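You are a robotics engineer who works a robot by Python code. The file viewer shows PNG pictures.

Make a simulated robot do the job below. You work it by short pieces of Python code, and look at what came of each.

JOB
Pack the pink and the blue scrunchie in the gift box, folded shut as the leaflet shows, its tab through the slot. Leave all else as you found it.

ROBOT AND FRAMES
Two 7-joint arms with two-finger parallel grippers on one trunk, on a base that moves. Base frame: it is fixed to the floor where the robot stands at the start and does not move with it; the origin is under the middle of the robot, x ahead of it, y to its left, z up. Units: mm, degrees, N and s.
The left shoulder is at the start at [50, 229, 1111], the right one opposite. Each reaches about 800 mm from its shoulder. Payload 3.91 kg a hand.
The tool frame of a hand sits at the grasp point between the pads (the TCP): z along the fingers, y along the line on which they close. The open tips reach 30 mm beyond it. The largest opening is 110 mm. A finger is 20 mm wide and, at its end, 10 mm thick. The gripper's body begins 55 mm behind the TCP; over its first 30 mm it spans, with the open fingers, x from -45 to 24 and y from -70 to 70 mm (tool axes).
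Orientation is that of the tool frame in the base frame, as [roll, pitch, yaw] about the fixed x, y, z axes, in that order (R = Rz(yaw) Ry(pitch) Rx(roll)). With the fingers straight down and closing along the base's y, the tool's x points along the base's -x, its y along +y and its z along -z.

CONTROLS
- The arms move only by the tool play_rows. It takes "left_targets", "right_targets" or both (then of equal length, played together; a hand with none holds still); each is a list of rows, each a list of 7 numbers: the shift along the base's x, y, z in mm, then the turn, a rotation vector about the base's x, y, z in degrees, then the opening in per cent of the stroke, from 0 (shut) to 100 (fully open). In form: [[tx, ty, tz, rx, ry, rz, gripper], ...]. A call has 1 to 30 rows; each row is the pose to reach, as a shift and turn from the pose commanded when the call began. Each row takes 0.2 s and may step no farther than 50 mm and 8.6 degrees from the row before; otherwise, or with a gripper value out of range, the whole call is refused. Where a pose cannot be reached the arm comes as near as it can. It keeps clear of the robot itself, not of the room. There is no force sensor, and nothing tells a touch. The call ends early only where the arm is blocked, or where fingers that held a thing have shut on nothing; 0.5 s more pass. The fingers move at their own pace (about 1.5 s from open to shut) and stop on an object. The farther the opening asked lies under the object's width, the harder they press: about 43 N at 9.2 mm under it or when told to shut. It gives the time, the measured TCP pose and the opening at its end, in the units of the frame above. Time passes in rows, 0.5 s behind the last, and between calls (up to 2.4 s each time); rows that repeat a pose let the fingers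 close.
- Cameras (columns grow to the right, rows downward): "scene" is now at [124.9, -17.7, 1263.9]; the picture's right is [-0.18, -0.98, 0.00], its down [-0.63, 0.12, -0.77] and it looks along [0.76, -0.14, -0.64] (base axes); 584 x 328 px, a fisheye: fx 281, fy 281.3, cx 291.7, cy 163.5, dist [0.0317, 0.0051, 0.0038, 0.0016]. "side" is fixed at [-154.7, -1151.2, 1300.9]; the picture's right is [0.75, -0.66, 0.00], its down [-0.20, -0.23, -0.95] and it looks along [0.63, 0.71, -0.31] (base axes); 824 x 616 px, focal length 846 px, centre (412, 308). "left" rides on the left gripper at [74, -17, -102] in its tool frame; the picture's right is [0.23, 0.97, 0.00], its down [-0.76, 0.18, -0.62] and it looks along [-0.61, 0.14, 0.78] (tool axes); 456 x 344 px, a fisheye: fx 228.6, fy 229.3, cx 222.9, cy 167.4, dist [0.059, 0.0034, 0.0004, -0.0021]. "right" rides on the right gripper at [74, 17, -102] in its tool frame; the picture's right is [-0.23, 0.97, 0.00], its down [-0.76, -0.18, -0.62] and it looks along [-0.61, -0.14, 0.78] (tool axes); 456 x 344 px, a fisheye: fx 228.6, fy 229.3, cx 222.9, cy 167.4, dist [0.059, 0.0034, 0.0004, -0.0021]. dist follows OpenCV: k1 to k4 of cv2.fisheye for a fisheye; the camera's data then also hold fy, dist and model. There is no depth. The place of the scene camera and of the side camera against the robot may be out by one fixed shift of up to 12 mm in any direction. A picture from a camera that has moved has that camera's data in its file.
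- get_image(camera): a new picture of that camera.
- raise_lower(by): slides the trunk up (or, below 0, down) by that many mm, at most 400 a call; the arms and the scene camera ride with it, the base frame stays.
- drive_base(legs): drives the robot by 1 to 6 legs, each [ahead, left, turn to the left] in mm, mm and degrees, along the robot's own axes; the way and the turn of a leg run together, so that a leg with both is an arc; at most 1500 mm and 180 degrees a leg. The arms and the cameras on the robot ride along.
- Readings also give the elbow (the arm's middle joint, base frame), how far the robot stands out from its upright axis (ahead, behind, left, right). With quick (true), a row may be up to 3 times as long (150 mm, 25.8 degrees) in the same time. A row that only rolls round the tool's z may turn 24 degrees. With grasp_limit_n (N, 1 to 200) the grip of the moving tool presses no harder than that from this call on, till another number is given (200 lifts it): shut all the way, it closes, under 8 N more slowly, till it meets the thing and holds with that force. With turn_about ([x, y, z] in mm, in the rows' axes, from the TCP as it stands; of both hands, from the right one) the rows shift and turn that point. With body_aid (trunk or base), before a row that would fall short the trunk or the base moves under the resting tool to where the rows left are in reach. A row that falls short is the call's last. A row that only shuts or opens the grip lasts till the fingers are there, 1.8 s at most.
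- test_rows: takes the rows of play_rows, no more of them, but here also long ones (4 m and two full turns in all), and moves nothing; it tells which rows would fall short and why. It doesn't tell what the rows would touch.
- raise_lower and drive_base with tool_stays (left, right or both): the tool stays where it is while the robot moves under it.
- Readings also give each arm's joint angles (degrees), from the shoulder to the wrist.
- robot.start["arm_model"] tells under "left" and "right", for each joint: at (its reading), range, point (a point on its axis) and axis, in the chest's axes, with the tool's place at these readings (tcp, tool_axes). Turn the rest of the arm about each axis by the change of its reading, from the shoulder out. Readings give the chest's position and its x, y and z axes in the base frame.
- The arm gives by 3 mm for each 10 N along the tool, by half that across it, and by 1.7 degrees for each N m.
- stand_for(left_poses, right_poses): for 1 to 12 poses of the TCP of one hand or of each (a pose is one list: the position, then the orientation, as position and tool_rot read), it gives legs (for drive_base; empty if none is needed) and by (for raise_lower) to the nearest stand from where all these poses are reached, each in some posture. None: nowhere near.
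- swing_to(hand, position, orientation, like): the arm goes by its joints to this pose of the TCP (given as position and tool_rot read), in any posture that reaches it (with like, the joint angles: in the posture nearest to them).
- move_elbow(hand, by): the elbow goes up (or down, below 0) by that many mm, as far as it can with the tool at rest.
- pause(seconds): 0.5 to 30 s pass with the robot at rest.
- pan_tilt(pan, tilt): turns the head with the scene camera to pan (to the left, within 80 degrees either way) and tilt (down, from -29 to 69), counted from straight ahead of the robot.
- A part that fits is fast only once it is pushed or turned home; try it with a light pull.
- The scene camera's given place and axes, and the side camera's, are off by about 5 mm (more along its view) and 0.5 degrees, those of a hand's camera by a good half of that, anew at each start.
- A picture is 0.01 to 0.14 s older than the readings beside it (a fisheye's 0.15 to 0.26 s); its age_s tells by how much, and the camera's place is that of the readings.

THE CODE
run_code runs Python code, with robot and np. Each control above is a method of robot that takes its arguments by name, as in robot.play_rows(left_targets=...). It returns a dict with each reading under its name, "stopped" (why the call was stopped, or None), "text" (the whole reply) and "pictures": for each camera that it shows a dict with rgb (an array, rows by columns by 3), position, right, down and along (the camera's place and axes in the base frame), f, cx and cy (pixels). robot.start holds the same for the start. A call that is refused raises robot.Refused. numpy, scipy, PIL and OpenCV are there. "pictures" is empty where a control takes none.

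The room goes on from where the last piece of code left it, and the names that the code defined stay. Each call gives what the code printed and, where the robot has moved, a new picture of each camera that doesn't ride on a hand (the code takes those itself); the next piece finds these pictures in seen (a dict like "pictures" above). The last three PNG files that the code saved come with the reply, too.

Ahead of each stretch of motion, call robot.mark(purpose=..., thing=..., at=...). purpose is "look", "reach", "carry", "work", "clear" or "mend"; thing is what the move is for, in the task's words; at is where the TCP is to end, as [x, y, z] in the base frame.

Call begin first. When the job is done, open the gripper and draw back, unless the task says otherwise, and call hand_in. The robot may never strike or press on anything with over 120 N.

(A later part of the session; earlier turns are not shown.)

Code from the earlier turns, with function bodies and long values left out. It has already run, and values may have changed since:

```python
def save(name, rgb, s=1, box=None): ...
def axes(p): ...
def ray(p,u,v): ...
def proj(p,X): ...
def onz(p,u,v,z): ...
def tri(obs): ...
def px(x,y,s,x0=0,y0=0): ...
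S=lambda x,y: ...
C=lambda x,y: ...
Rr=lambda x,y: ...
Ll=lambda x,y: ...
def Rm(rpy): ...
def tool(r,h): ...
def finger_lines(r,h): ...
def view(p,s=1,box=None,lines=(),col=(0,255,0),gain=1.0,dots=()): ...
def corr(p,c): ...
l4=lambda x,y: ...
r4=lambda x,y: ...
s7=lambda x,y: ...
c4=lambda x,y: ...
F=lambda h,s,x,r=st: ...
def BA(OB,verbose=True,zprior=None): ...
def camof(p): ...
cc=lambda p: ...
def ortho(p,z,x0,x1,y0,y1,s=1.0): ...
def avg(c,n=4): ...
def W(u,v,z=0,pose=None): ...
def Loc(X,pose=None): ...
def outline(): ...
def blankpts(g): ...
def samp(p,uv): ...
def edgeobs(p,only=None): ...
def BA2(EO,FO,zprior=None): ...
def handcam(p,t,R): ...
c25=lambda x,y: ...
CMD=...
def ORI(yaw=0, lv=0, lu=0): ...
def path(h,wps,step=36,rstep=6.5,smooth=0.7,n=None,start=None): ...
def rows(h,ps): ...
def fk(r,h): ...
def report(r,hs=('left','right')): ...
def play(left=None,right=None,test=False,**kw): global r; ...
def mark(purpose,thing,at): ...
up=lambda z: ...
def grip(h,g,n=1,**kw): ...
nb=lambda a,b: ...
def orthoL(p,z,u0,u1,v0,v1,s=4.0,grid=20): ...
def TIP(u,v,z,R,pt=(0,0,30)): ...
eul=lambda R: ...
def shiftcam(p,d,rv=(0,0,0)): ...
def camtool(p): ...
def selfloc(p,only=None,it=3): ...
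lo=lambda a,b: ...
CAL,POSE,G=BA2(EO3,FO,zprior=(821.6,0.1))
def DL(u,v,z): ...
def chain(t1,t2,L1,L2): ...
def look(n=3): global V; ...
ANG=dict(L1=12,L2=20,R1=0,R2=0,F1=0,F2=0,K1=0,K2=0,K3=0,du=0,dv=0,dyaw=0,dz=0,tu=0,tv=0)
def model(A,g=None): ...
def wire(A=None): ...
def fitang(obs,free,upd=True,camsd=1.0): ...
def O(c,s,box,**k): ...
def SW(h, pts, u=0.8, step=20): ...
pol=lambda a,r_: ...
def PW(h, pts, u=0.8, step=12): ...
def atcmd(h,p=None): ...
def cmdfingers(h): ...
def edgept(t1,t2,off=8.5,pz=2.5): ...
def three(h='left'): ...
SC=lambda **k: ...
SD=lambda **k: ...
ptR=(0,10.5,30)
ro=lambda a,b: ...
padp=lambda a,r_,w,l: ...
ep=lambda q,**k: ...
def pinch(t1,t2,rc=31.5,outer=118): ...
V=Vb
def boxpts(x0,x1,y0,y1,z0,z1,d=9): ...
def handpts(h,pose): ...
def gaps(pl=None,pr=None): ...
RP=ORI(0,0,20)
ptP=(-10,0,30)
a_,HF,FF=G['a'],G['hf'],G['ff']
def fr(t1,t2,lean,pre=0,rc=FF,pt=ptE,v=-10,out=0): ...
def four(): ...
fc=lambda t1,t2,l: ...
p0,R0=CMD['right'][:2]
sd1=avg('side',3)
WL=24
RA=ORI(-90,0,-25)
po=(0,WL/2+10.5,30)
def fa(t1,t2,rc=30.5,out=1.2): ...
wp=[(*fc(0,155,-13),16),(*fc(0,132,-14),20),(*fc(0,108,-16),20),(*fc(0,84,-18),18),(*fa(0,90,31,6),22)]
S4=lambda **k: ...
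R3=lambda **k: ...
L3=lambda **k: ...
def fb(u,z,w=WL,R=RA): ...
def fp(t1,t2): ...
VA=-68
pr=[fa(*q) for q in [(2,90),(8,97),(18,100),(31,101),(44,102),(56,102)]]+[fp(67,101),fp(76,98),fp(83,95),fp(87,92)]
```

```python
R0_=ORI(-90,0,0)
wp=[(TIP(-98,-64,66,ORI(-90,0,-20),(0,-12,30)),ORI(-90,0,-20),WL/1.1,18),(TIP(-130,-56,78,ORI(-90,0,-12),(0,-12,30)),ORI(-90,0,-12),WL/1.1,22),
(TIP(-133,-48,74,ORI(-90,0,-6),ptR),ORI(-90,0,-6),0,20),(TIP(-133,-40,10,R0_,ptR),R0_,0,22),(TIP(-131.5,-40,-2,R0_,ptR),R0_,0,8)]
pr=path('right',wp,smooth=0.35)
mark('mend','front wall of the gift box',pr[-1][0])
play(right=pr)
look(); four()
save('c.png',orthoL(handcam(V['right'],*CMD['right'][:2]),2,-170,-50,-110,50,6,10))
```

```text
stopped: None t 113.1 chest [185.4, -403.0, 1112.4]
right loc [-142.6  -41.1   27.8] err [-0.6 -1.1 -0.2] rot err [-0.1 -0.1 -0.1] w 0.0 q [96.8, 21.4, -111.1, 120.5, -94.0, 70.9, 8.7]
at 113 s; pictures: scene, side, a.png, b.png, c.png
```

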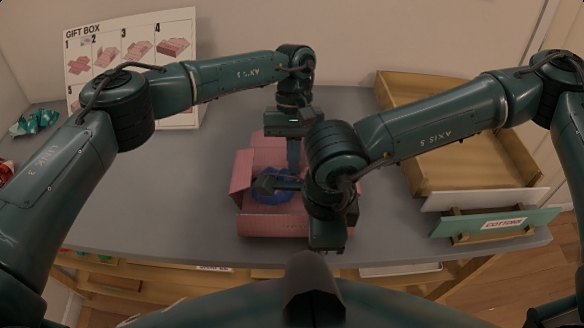

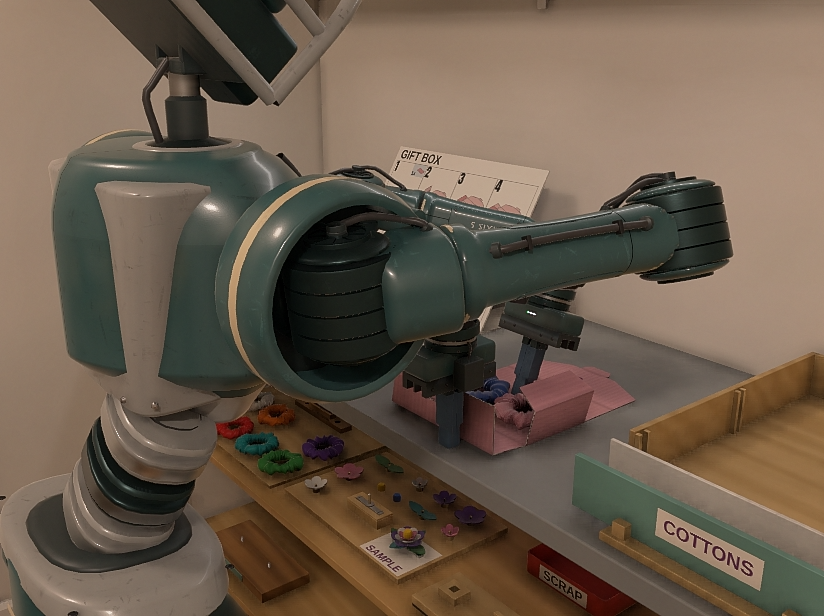

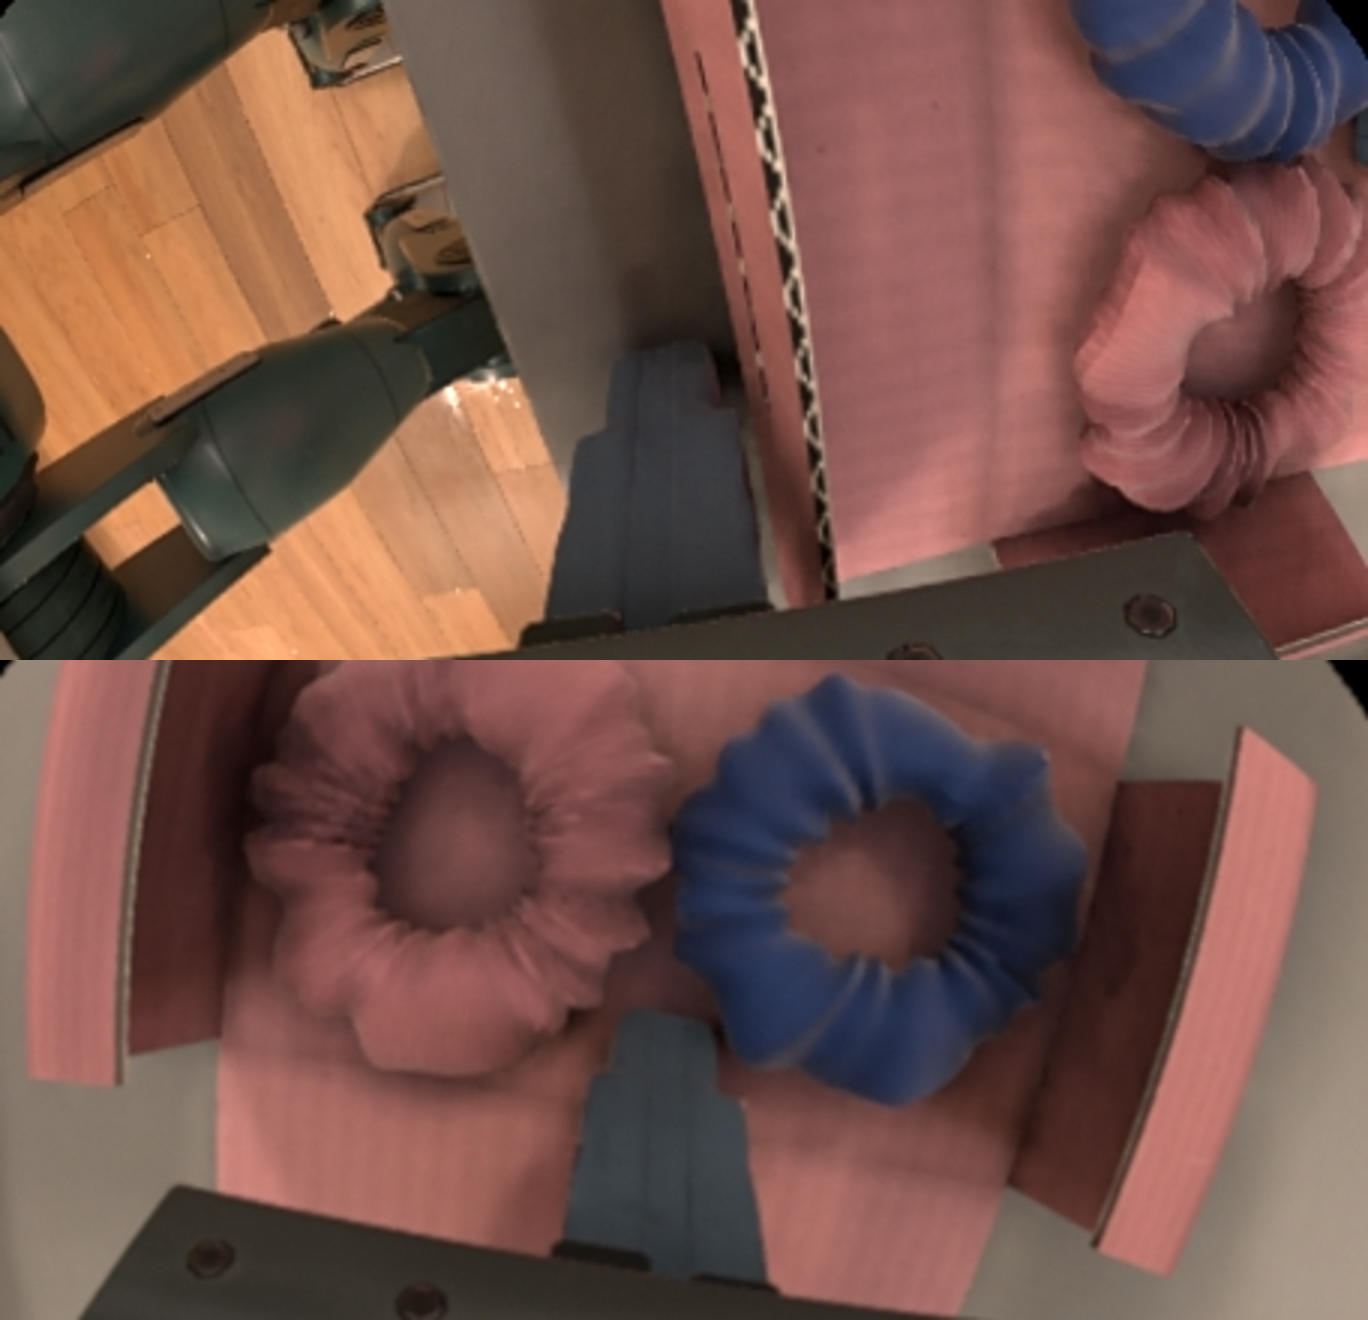

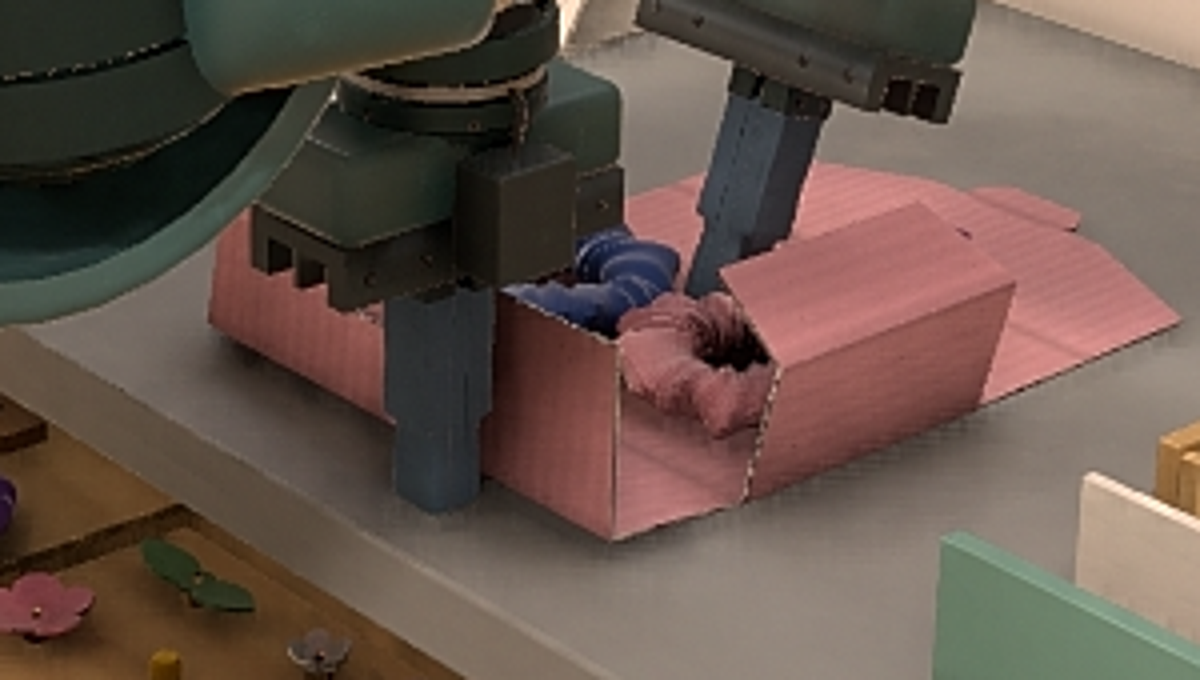

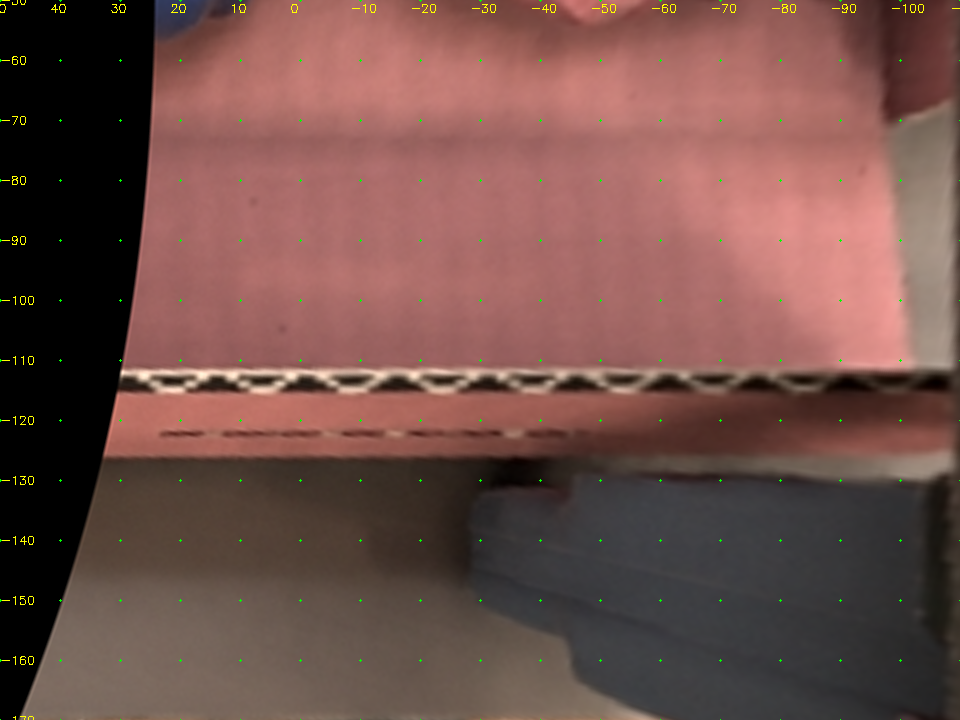

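```python
HU=-71.2
def fw(t,rad,lean,v=-40,pz=25,out=0):
    R=ORI(-90,0,lean); a=np.radians(t)
    return [TIP(HU-rad*np.cos(a)-out*np.sin(a),v,-1+rad*np.sin(a)-out*np.cos(a),R,(0,10.5,pz)),R,0]
pr=[fw(4,55.5,0),fw(4.3,52.6,0),fw(8,52.5,-2),fw(15,52.6,-6),fw(24,52.8,-12),fw(35,53,-18),fw(47,53,-23),fw(59,52.5,-25,-44)]
pr2=[fw(70,47.5,-25,-54,30,1.2),fw(80,47.5,-25,-64,30,1.2),fw(87,48.5,-25,-68,30,1.2)]
if gaps(None,pr+pr2)>15:
    mark('work','front wall and flap 2 of the gift box',pr2[-1][0])
    play(right=pr+pr2)
    look(); four()
    save('c.png',view(V['scene'],6,(190,110,410,240),gain=1.4))
```

```text
gaps [45, 42, 46, 54, 63, 66, 64, 56, 48, 40, 35]
stopped: None t 115.6 chest [184.5, -402.8, 1111.2]
right loc [-98.  -66.6  71. ] err [-0.9  1.4  0.9] rot err [0.2 0.2 0.1] w 0.0 q [106.2, 24.8, -115.2, 131.2, -115.9, 74.1, 21.8]
at 116 s; pictures: scene, side, a.png, b.png, c.png
```

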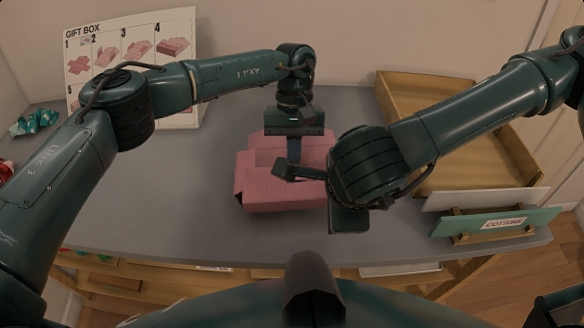

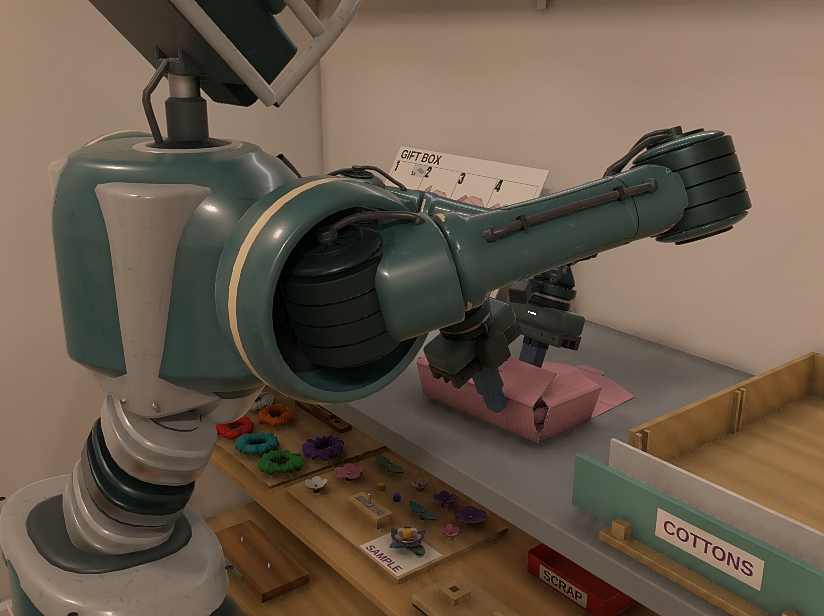

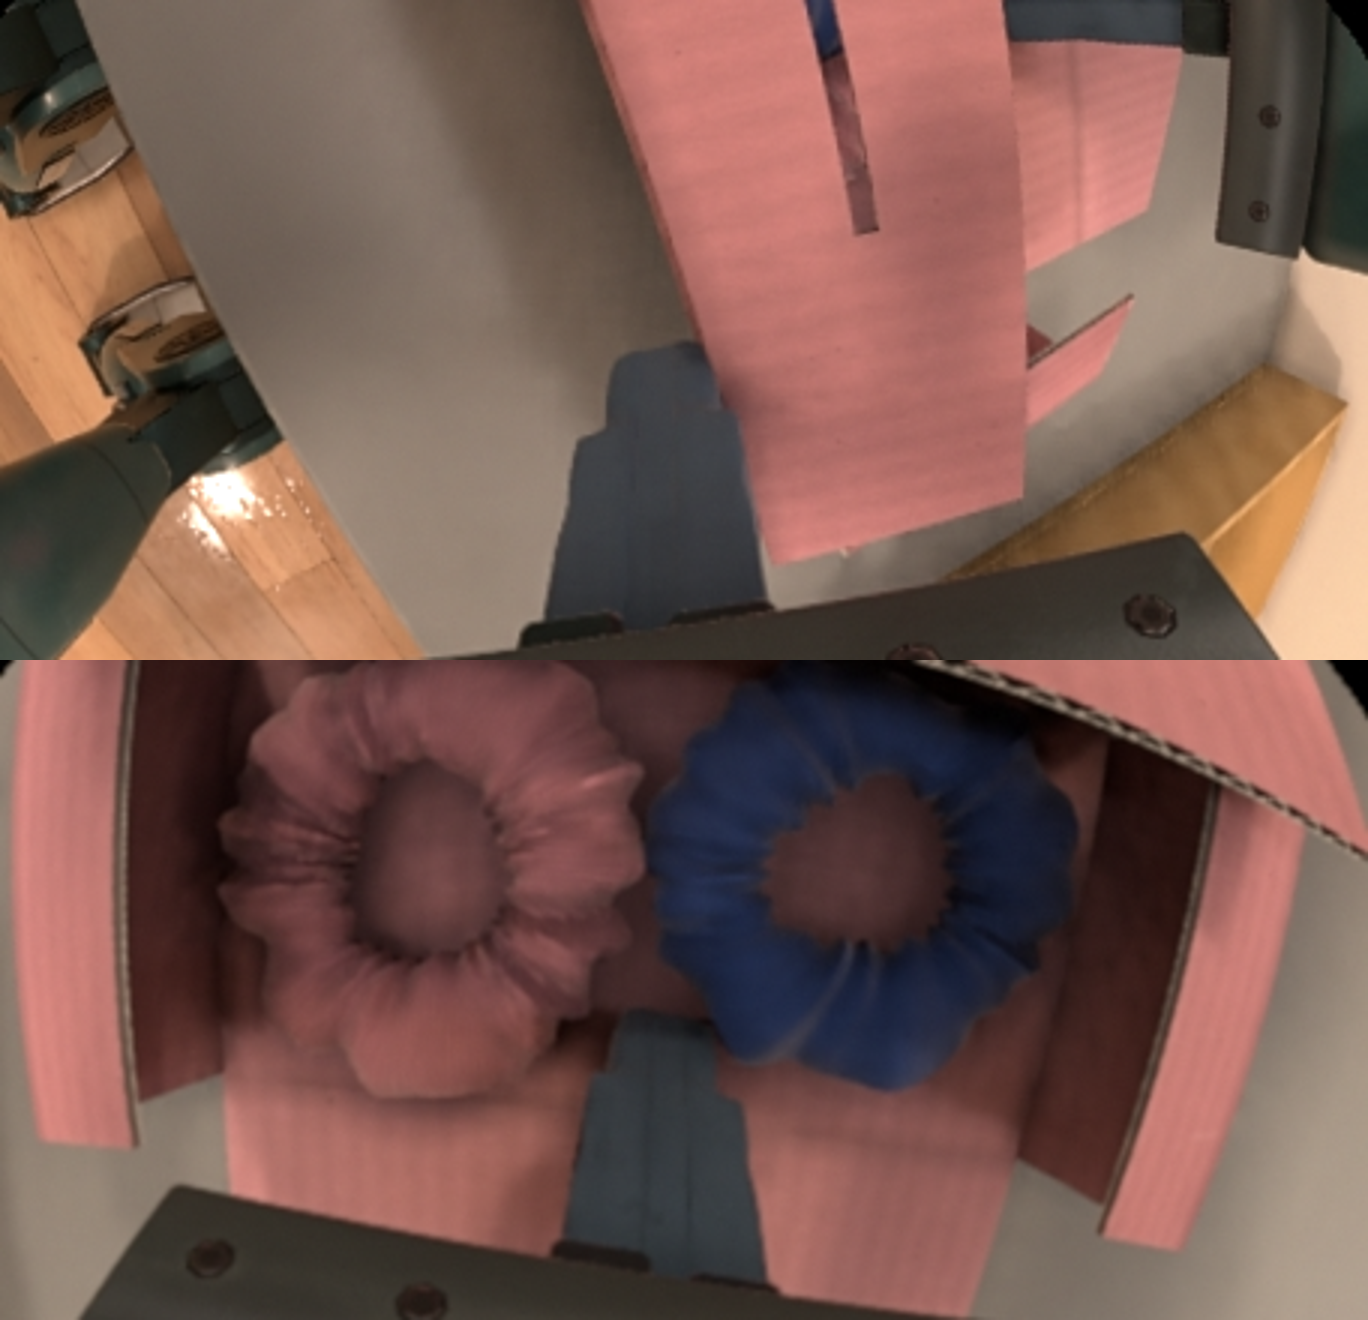

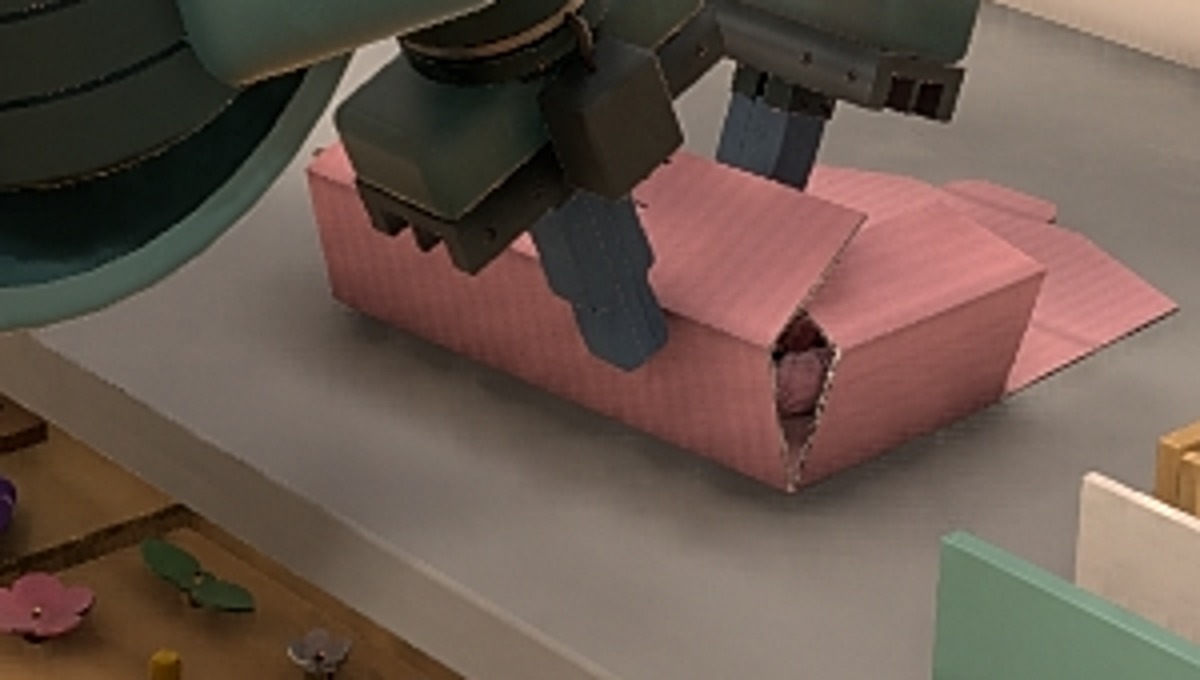

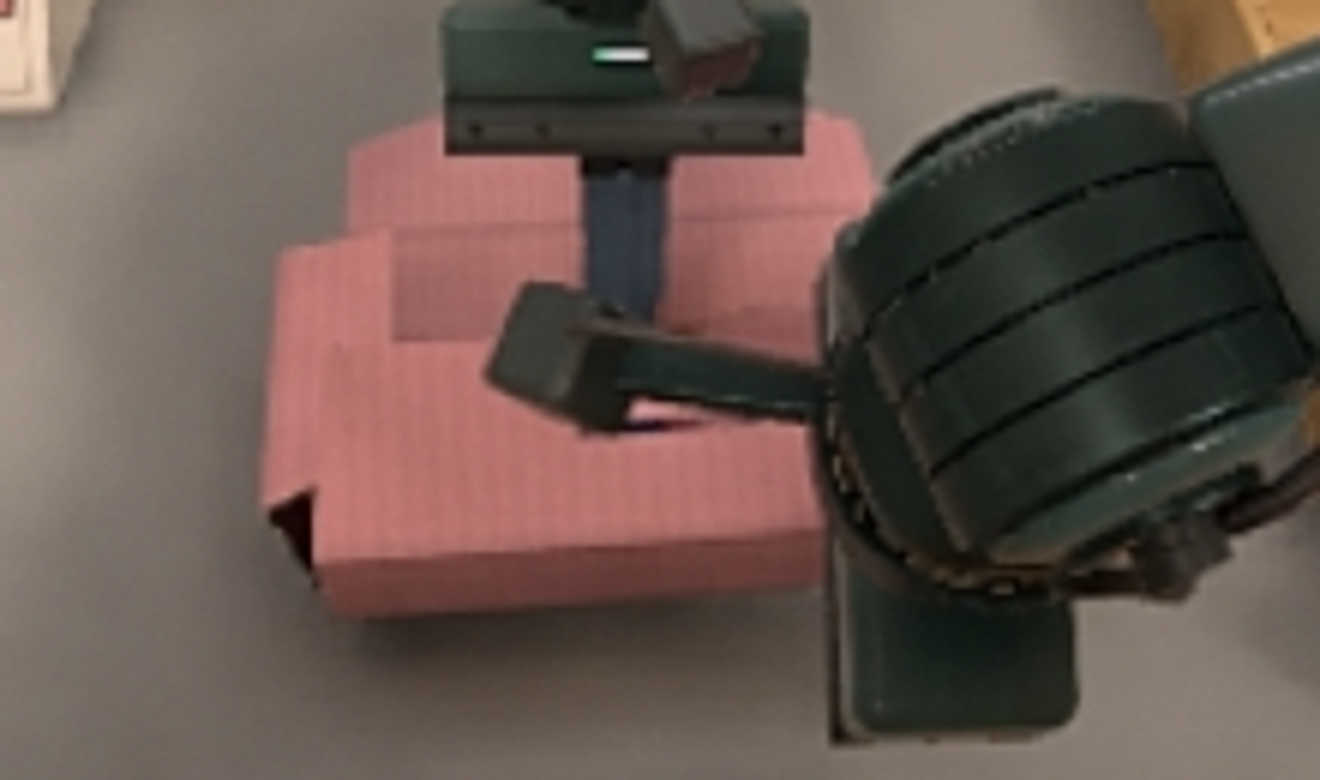

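```python
ANG.update(F1=78,F2=85,dyaw=4)
C6=lambda **k:O('scene',6,(190,110),**k)
obs=S4(F1R=(772,348),F2R=(864,213),F1L=(307,170),B_nL=(335,296),B_nR=(793,489),R1n=(838,347),R1f=(1044,270),R2f=(946,192),B_fR=(1003,394),K2R=(1178,308))+R3(F2R=(1023,497),F1R=(776,566),SR=(867,233),R2f=(1133,296),K2R=(1149,209))+C6(F1L=(315,565),B_nL=(335,617),L1n=(264,510),L1f=(280,250),L2f=(391,230),K2L=(350,150))+L3(R1f=(42,480),R2f=(135,487),B_fR=(223,411),B_fL=(1017,497),L2f=(1102,576),L1f=(1181,590))
fitang(obs,['F1','F2','du','dv','dyaw','dz','tu','R1','R2','L1','L2','K1'])
save('a.png',view(cc(V['side']),5,(380,320,640,470),wire(),gain=1.4))
```

```text
{'F1': 71.6, 'F2': 78.4, 'du': -14.3, 'dv': -8.4, 'dyaw': 5.0, 'dz': 3.2, 'tu': 2.4, 'R1': 76.2, 'R2': 80.8, 'L1': 73.8, 'L2': 86.5, 'K1': 2.9} res px [1.6 0.3 0.7 1.3 0.2 0.5 1.3 0.8 1.3 1.7 0.4 0.4 1.1 0.3 1.5 1.  0.6 0.3 0.5 0.2 0.2 0.3 0.2 0.6 0.4 0.5 0.2] cam [-0.2  0.4  0.4 -0.5  0.2 -0.7  0.7 -0.3  0.3  0.1 -0.3 -0.1]
at 116 s; pictures: a.png
```

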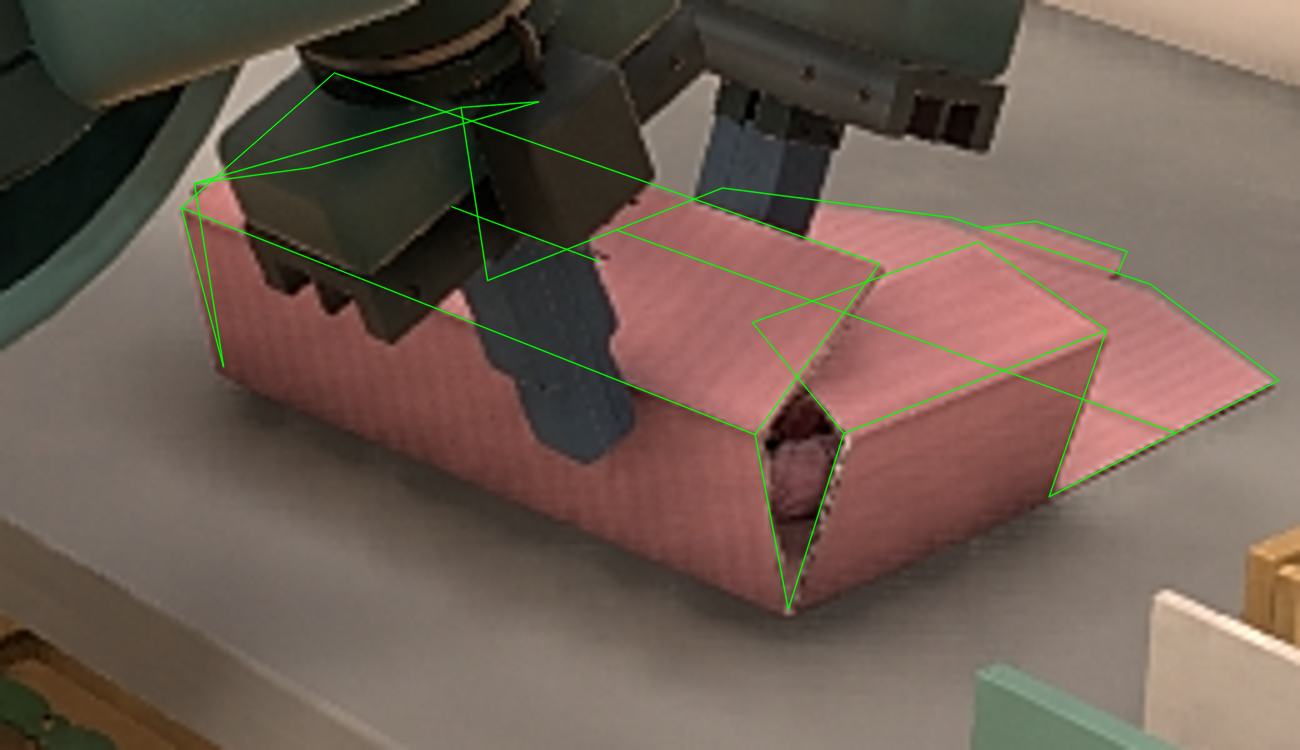

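```python
POSE0=POSE.copy()
def rebase():
    global POSE
    o=W(ANG['du'],ANG['dv'],0); POSE=np.array([*o,POSE[3]+ANG['dyaw']]); ANG.update(du=0,dv=0,dyaw=0)
rebase()
tR=Loc(CMD['right'][0]+CMD['right'][1]@np.array(ptR)); print(tR,Loc(CMD['left'][0]+CMD['left'][1]@np.array(ptP)))
VA=tR[1]-1; RA=ORI(-90,0,-25)
pl=[[CMD['left'][0]+up(-2),RP,0],[CMD['left'][0]+up(-4),RP,0]]
pr=[[TIP(tR[0]-1,tR[1],tR[2],ORI(-92,0,-25),ptR),ORI(-92,0,-25),0],[TIP(-65,VA,53,RA,ptR),RA,0],[TIP(-64,VA,58.5,RA,ptR),RA,0],[TIP(-58,VA,60,RA,ptR),RA,0]]
gaps(pl,pr)
mark('work','front wall and flap 2 of the gift box',pr[-1][0])
play(left=pl,right=pr)
look(); four()
```

```text
[-65.6 -54.1  47.4] [46.6  7.4 -5.5]
gaps [37, 36, 36, 31]
stopped: None t 116.7 chest [185.4, -402.0, 1111.9]
left loc [50.3  5.8 33. ] err [ 2.9 -1.5 10.9] rot err [-0.6 -0.7  0. ] w 0.0 q [84.9, 1.4, -97.8, 51.7, -73.9, 92.8, -130.4]
right loc [-82.4 -55.3  83.4] err [-2.2 -0.2  0.7] rot err [-0.2 -0.   0.1] w 0.0 q [108.1, 27.4, -114.7, 131.4, -114.2, 71.8, 14.2]
at 117 s; pictures: scene, side, a.png, b.png
```

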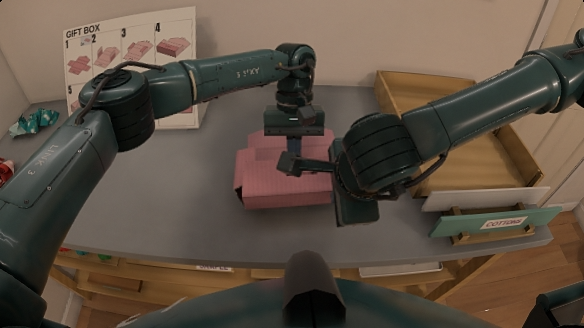

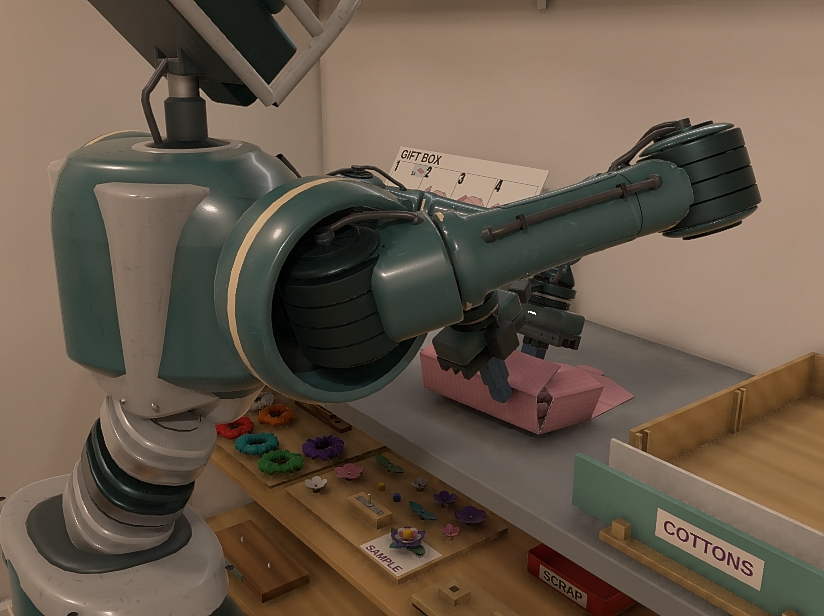

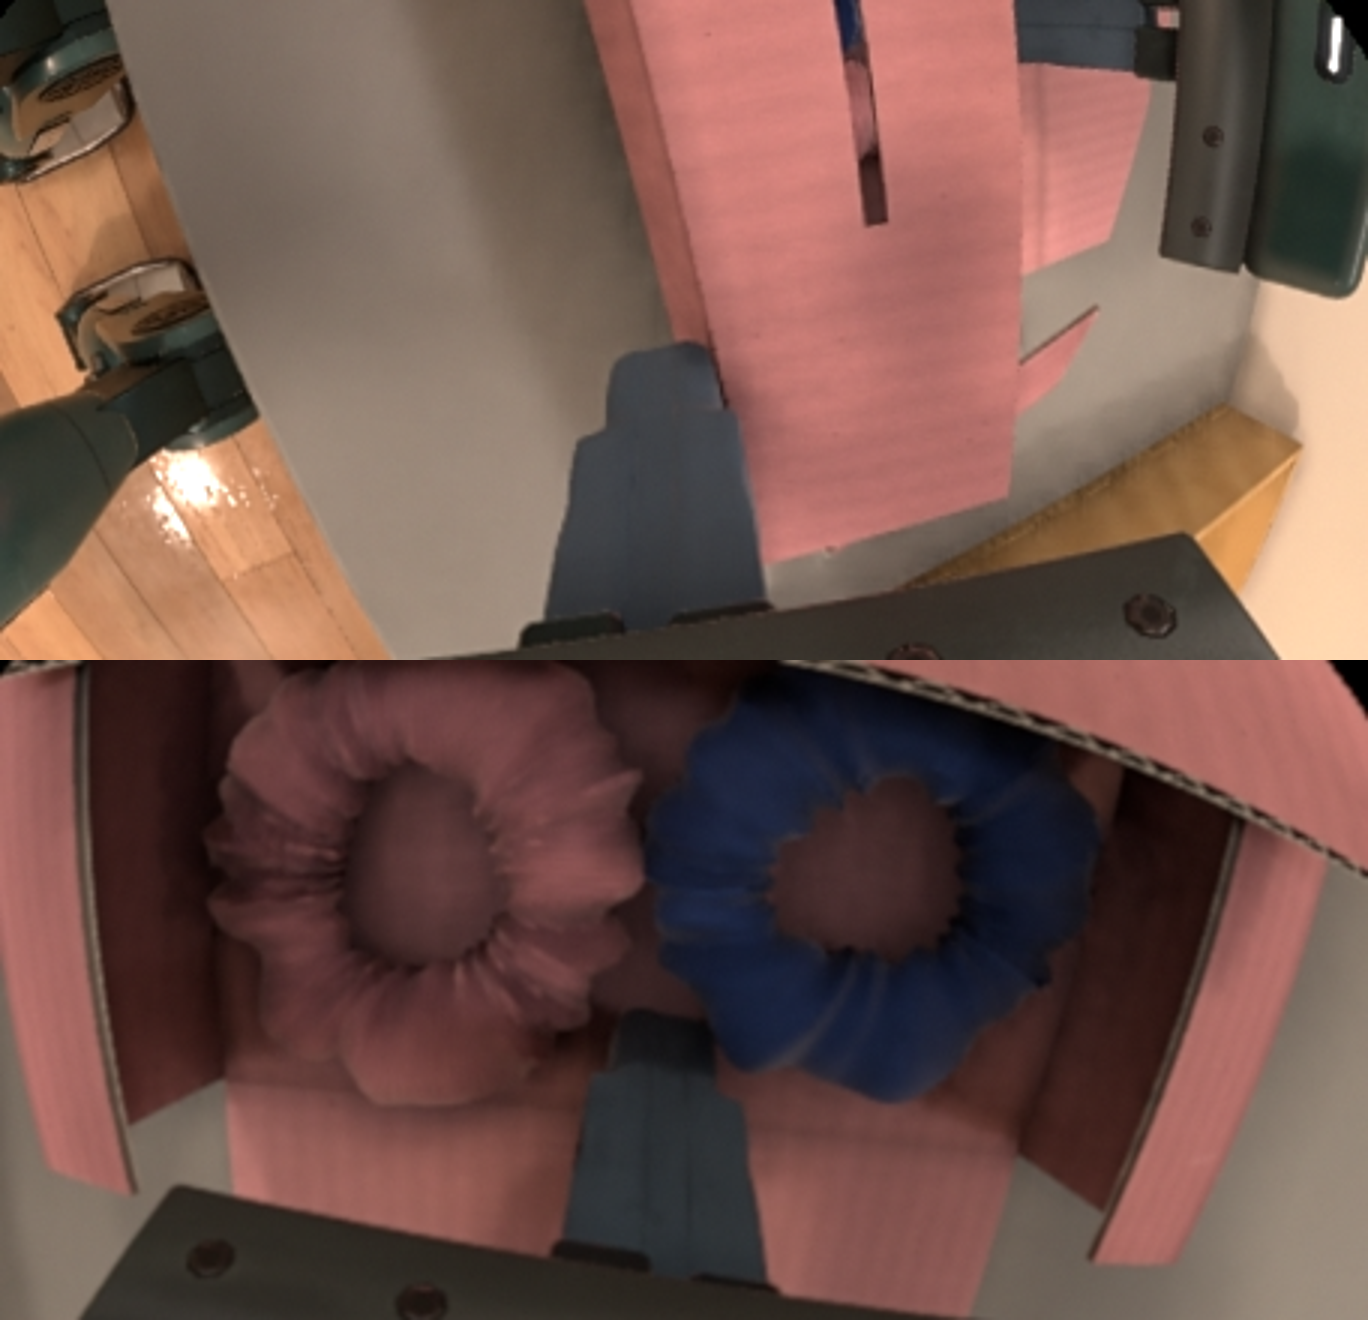

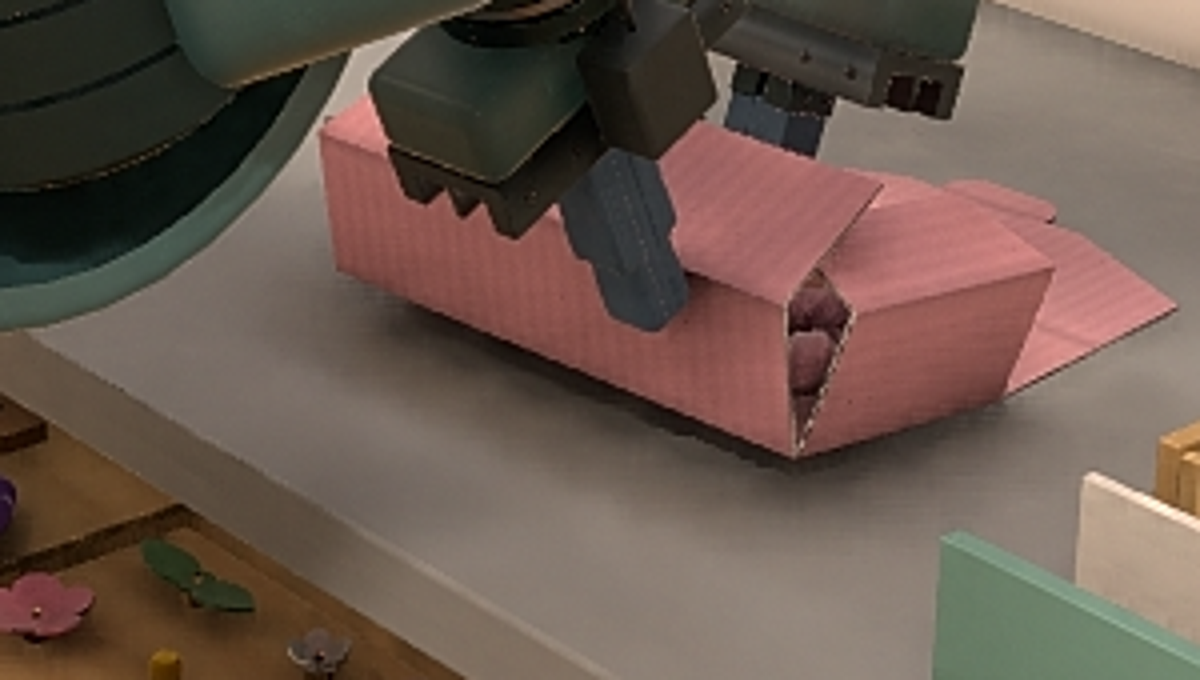

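```python
def NP(u,z,w,lean,v,step=None):
    R=ORI(-90,0,lean); q=[TIP(u,v,z,R,(0,-w/2,30)),R,w/1.1]; return q+[step] if step else q
def LC(u,z,lean,v,step): R=ORI(-90,0,lean); return (TIP(u,v,z,R,ptR),R,0,step)
wp=[LC(-70,45,-25,VA,10),LC(-85,37,-25,VA,10),LC(-101,42,-26,VA,12),NP(-118,52,26,-30,-58,16),NP(-114,62,66,-33,-62,16)]
pr=path('right',wp,smooth=0.35)
t=play(right=pr,test=True)
if gaps(None,pr)>10 and 'every' in t:
    mark('mend','front wall and flap 2 of the gift box',pr[-1][0])
    play(right=pr)
    look(); four()
    save('c.png',view(V['scene'],6,(190,110,410,240),gain=1.4))
```

```text
test 11 every row is in reach
gaps [32, 37, 44, 53, 63, 73, 76, 77, 69, 54, 49]
stopped: None t 119.8 chest [185.7, -402.1, 1111.4]
right loc [-102.8  -61.5  105.1] err [-0.1  0.5 -0. ] rot err [-0.1  0.1  0.1] w 65.4 q [111.7, 27.8, -115.1, 140.2, -121.1, 76.9, 23.5]
at 120 s; pictures: scene, side, a.png, b.png, c.png
```

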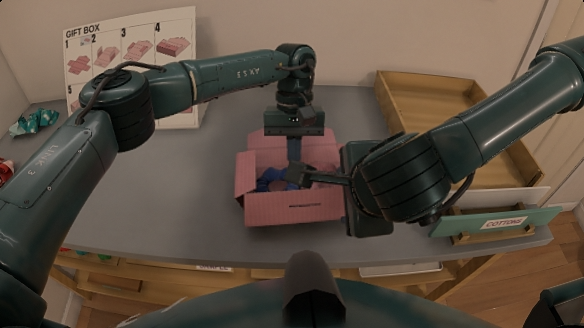

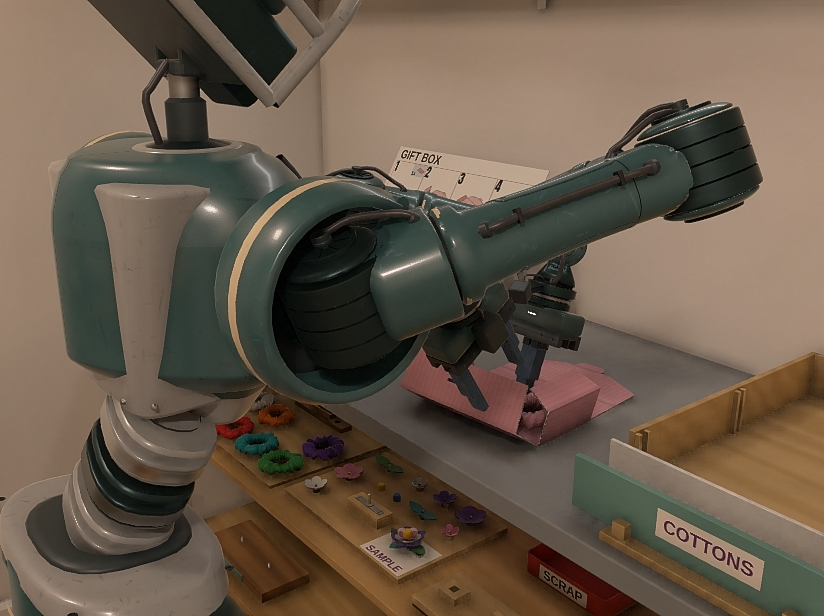

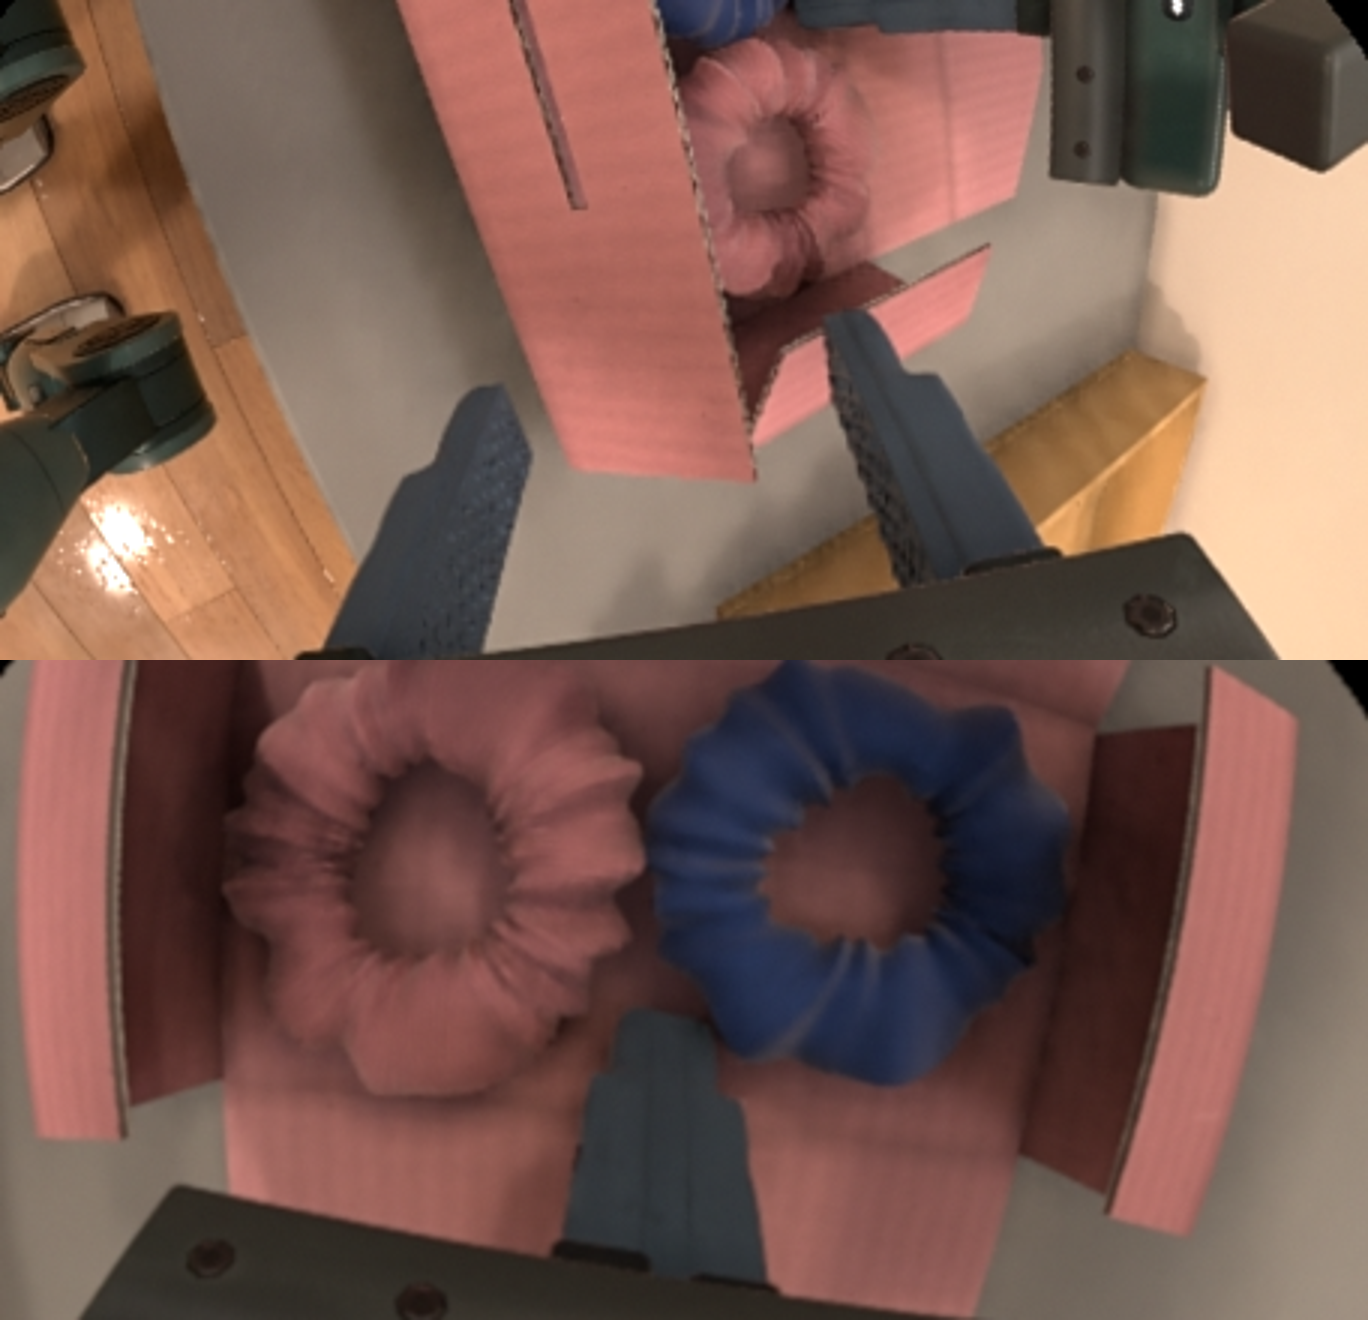

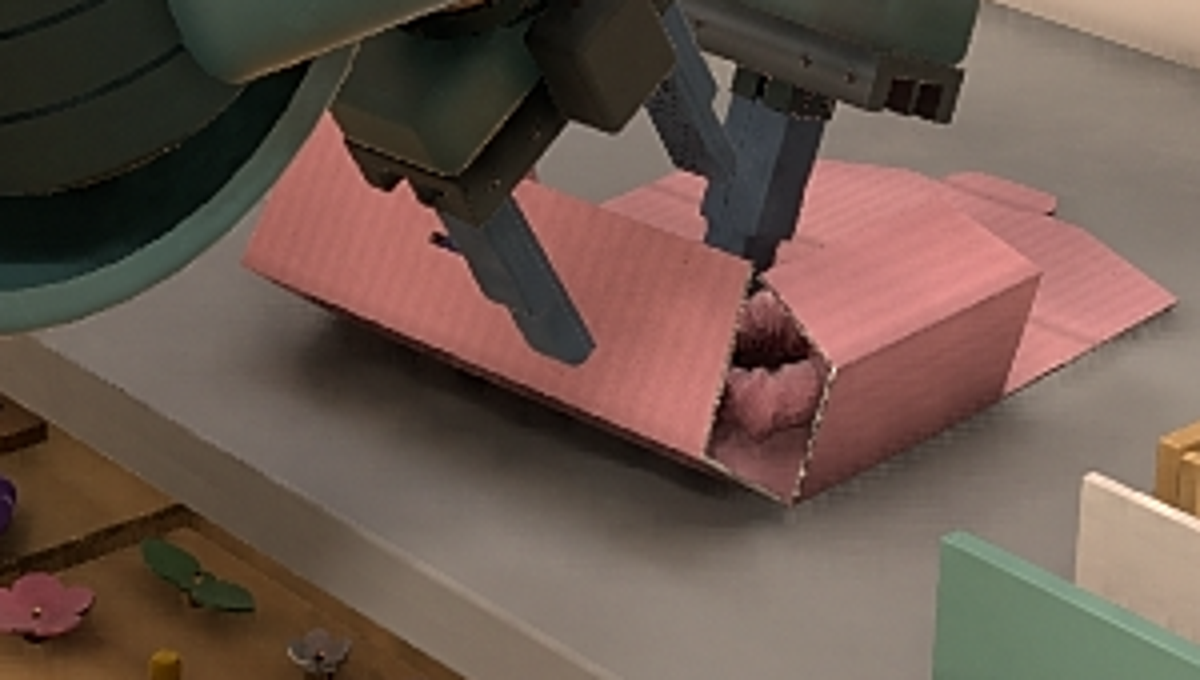

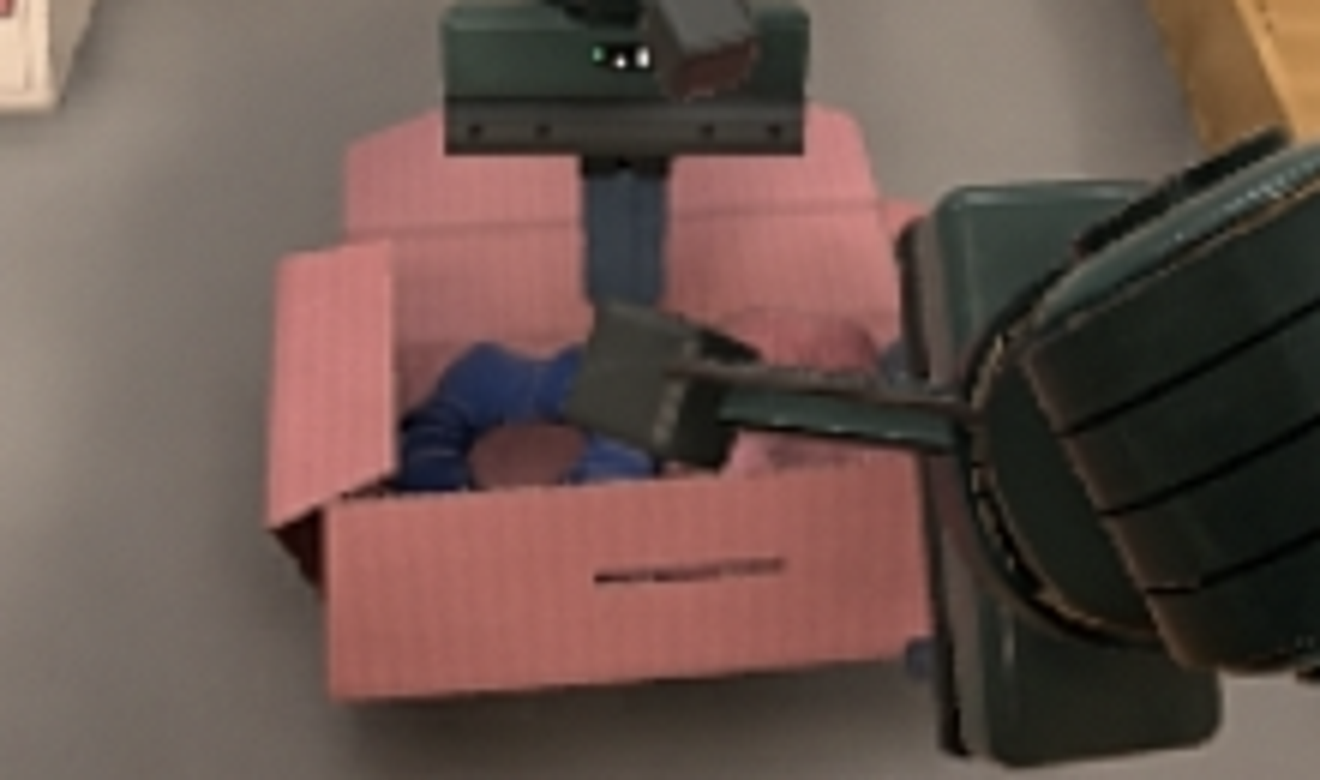

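```python
ANG.update(F1=35,F2=83,dz=0,tu=0,K1=1)
obs=S4(F1R=(704,457),F2R=(751,264),F1L=(243,264),B_nR=(793,503),R1n=(834,370),R1f=(1040,274),R2n=(760,275),B_fR=(1003,394),K2R=(1176,300))+R3(F2R=(755,480),F1R=(571,467),SR=(578,208),R2f=(989,244),K2R=(1016,192))+C6(F1L=(331,701),F2L=(325,503),L1n=(268,527),L1f=(280,258),L2f=(391,238),K2L=(348,148),SL=(595,579),SR=(785,565))+L3(R1f=(36,476),R2f=(126,478),B_fR=(223,418),B_fL=(1022,494),L2f=(1108,553),L1f=(1188,577),B_nL=(1097,74))
fitang(obs,['F1','F2','du','dv','dyaw','R1','R2','L1','L2','K1'])
rebase(); m=model(ANG); print(Loc(m['F1R']),Loc(m['F2R']),Loc(CMD['right'][0]))
VA=-62; t1=ANG['F1']
def NW(t,rad,w,lean=-35,pz=24):
    R=ORI(-90,0,lean); a=np.radians(t); return [TIP(-a_-rad*np.cos(a)-1.2*np.sin(a),VA,-1+rad*np.sin(a)-1.2*np.cos(a),R,(0,-w/2-0.5,pz)),R,w/1.1]
pr=path('right',[(*NW(t1-4,59,68,-33),14)],smooth=0.3)+[NW(t1+2,54,68,-34),NW(t1+10,53.8,68),NW(54,53.8,68),NW(64,48,68,-35,30),NW(73,47.5,68,-35,30),NW(81,47,68,-35,30),NW(86,47,68,-35,30)]
t=play(right=pr,test=True); g=gaps(None,pr)
```

```text
{'F1': 35.0, 'F2': 82.4, 'du': -0.1, 'dv': 0.7, 'dyaw': 0.7, 'R1': 75.2, 'R2': 81.1, 'L1': 73.8, 'L2': 88.2, 'K1': 1.4} res px [0.9 0.4 0.7 0.1 0.9 1.5 0.3 1.6 0.9 0.4 0.3 0.2 0.6 1.1 0.6 0.2 0.2 0.3 0.3 0.6 0.5 0.3 0.4 0.5 0.2 0.5 0.3 0.9 0.2] cam [-0.3  0.1  0.4  1.5 -0.2  1.7 -0.5  0.6 -0.1 -0.2 -0.5  0.5]
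[-100.7 -101.2   31.2] [-73.1 -95.4  84.6] [-103.3  -61.5  105.1]
test 12 every row is in reach
gaps [50, 52, 54, 53, 52, 46, 44, 40, 34, 29, 25, 22]
at 120 s; pictures: scene, side
```

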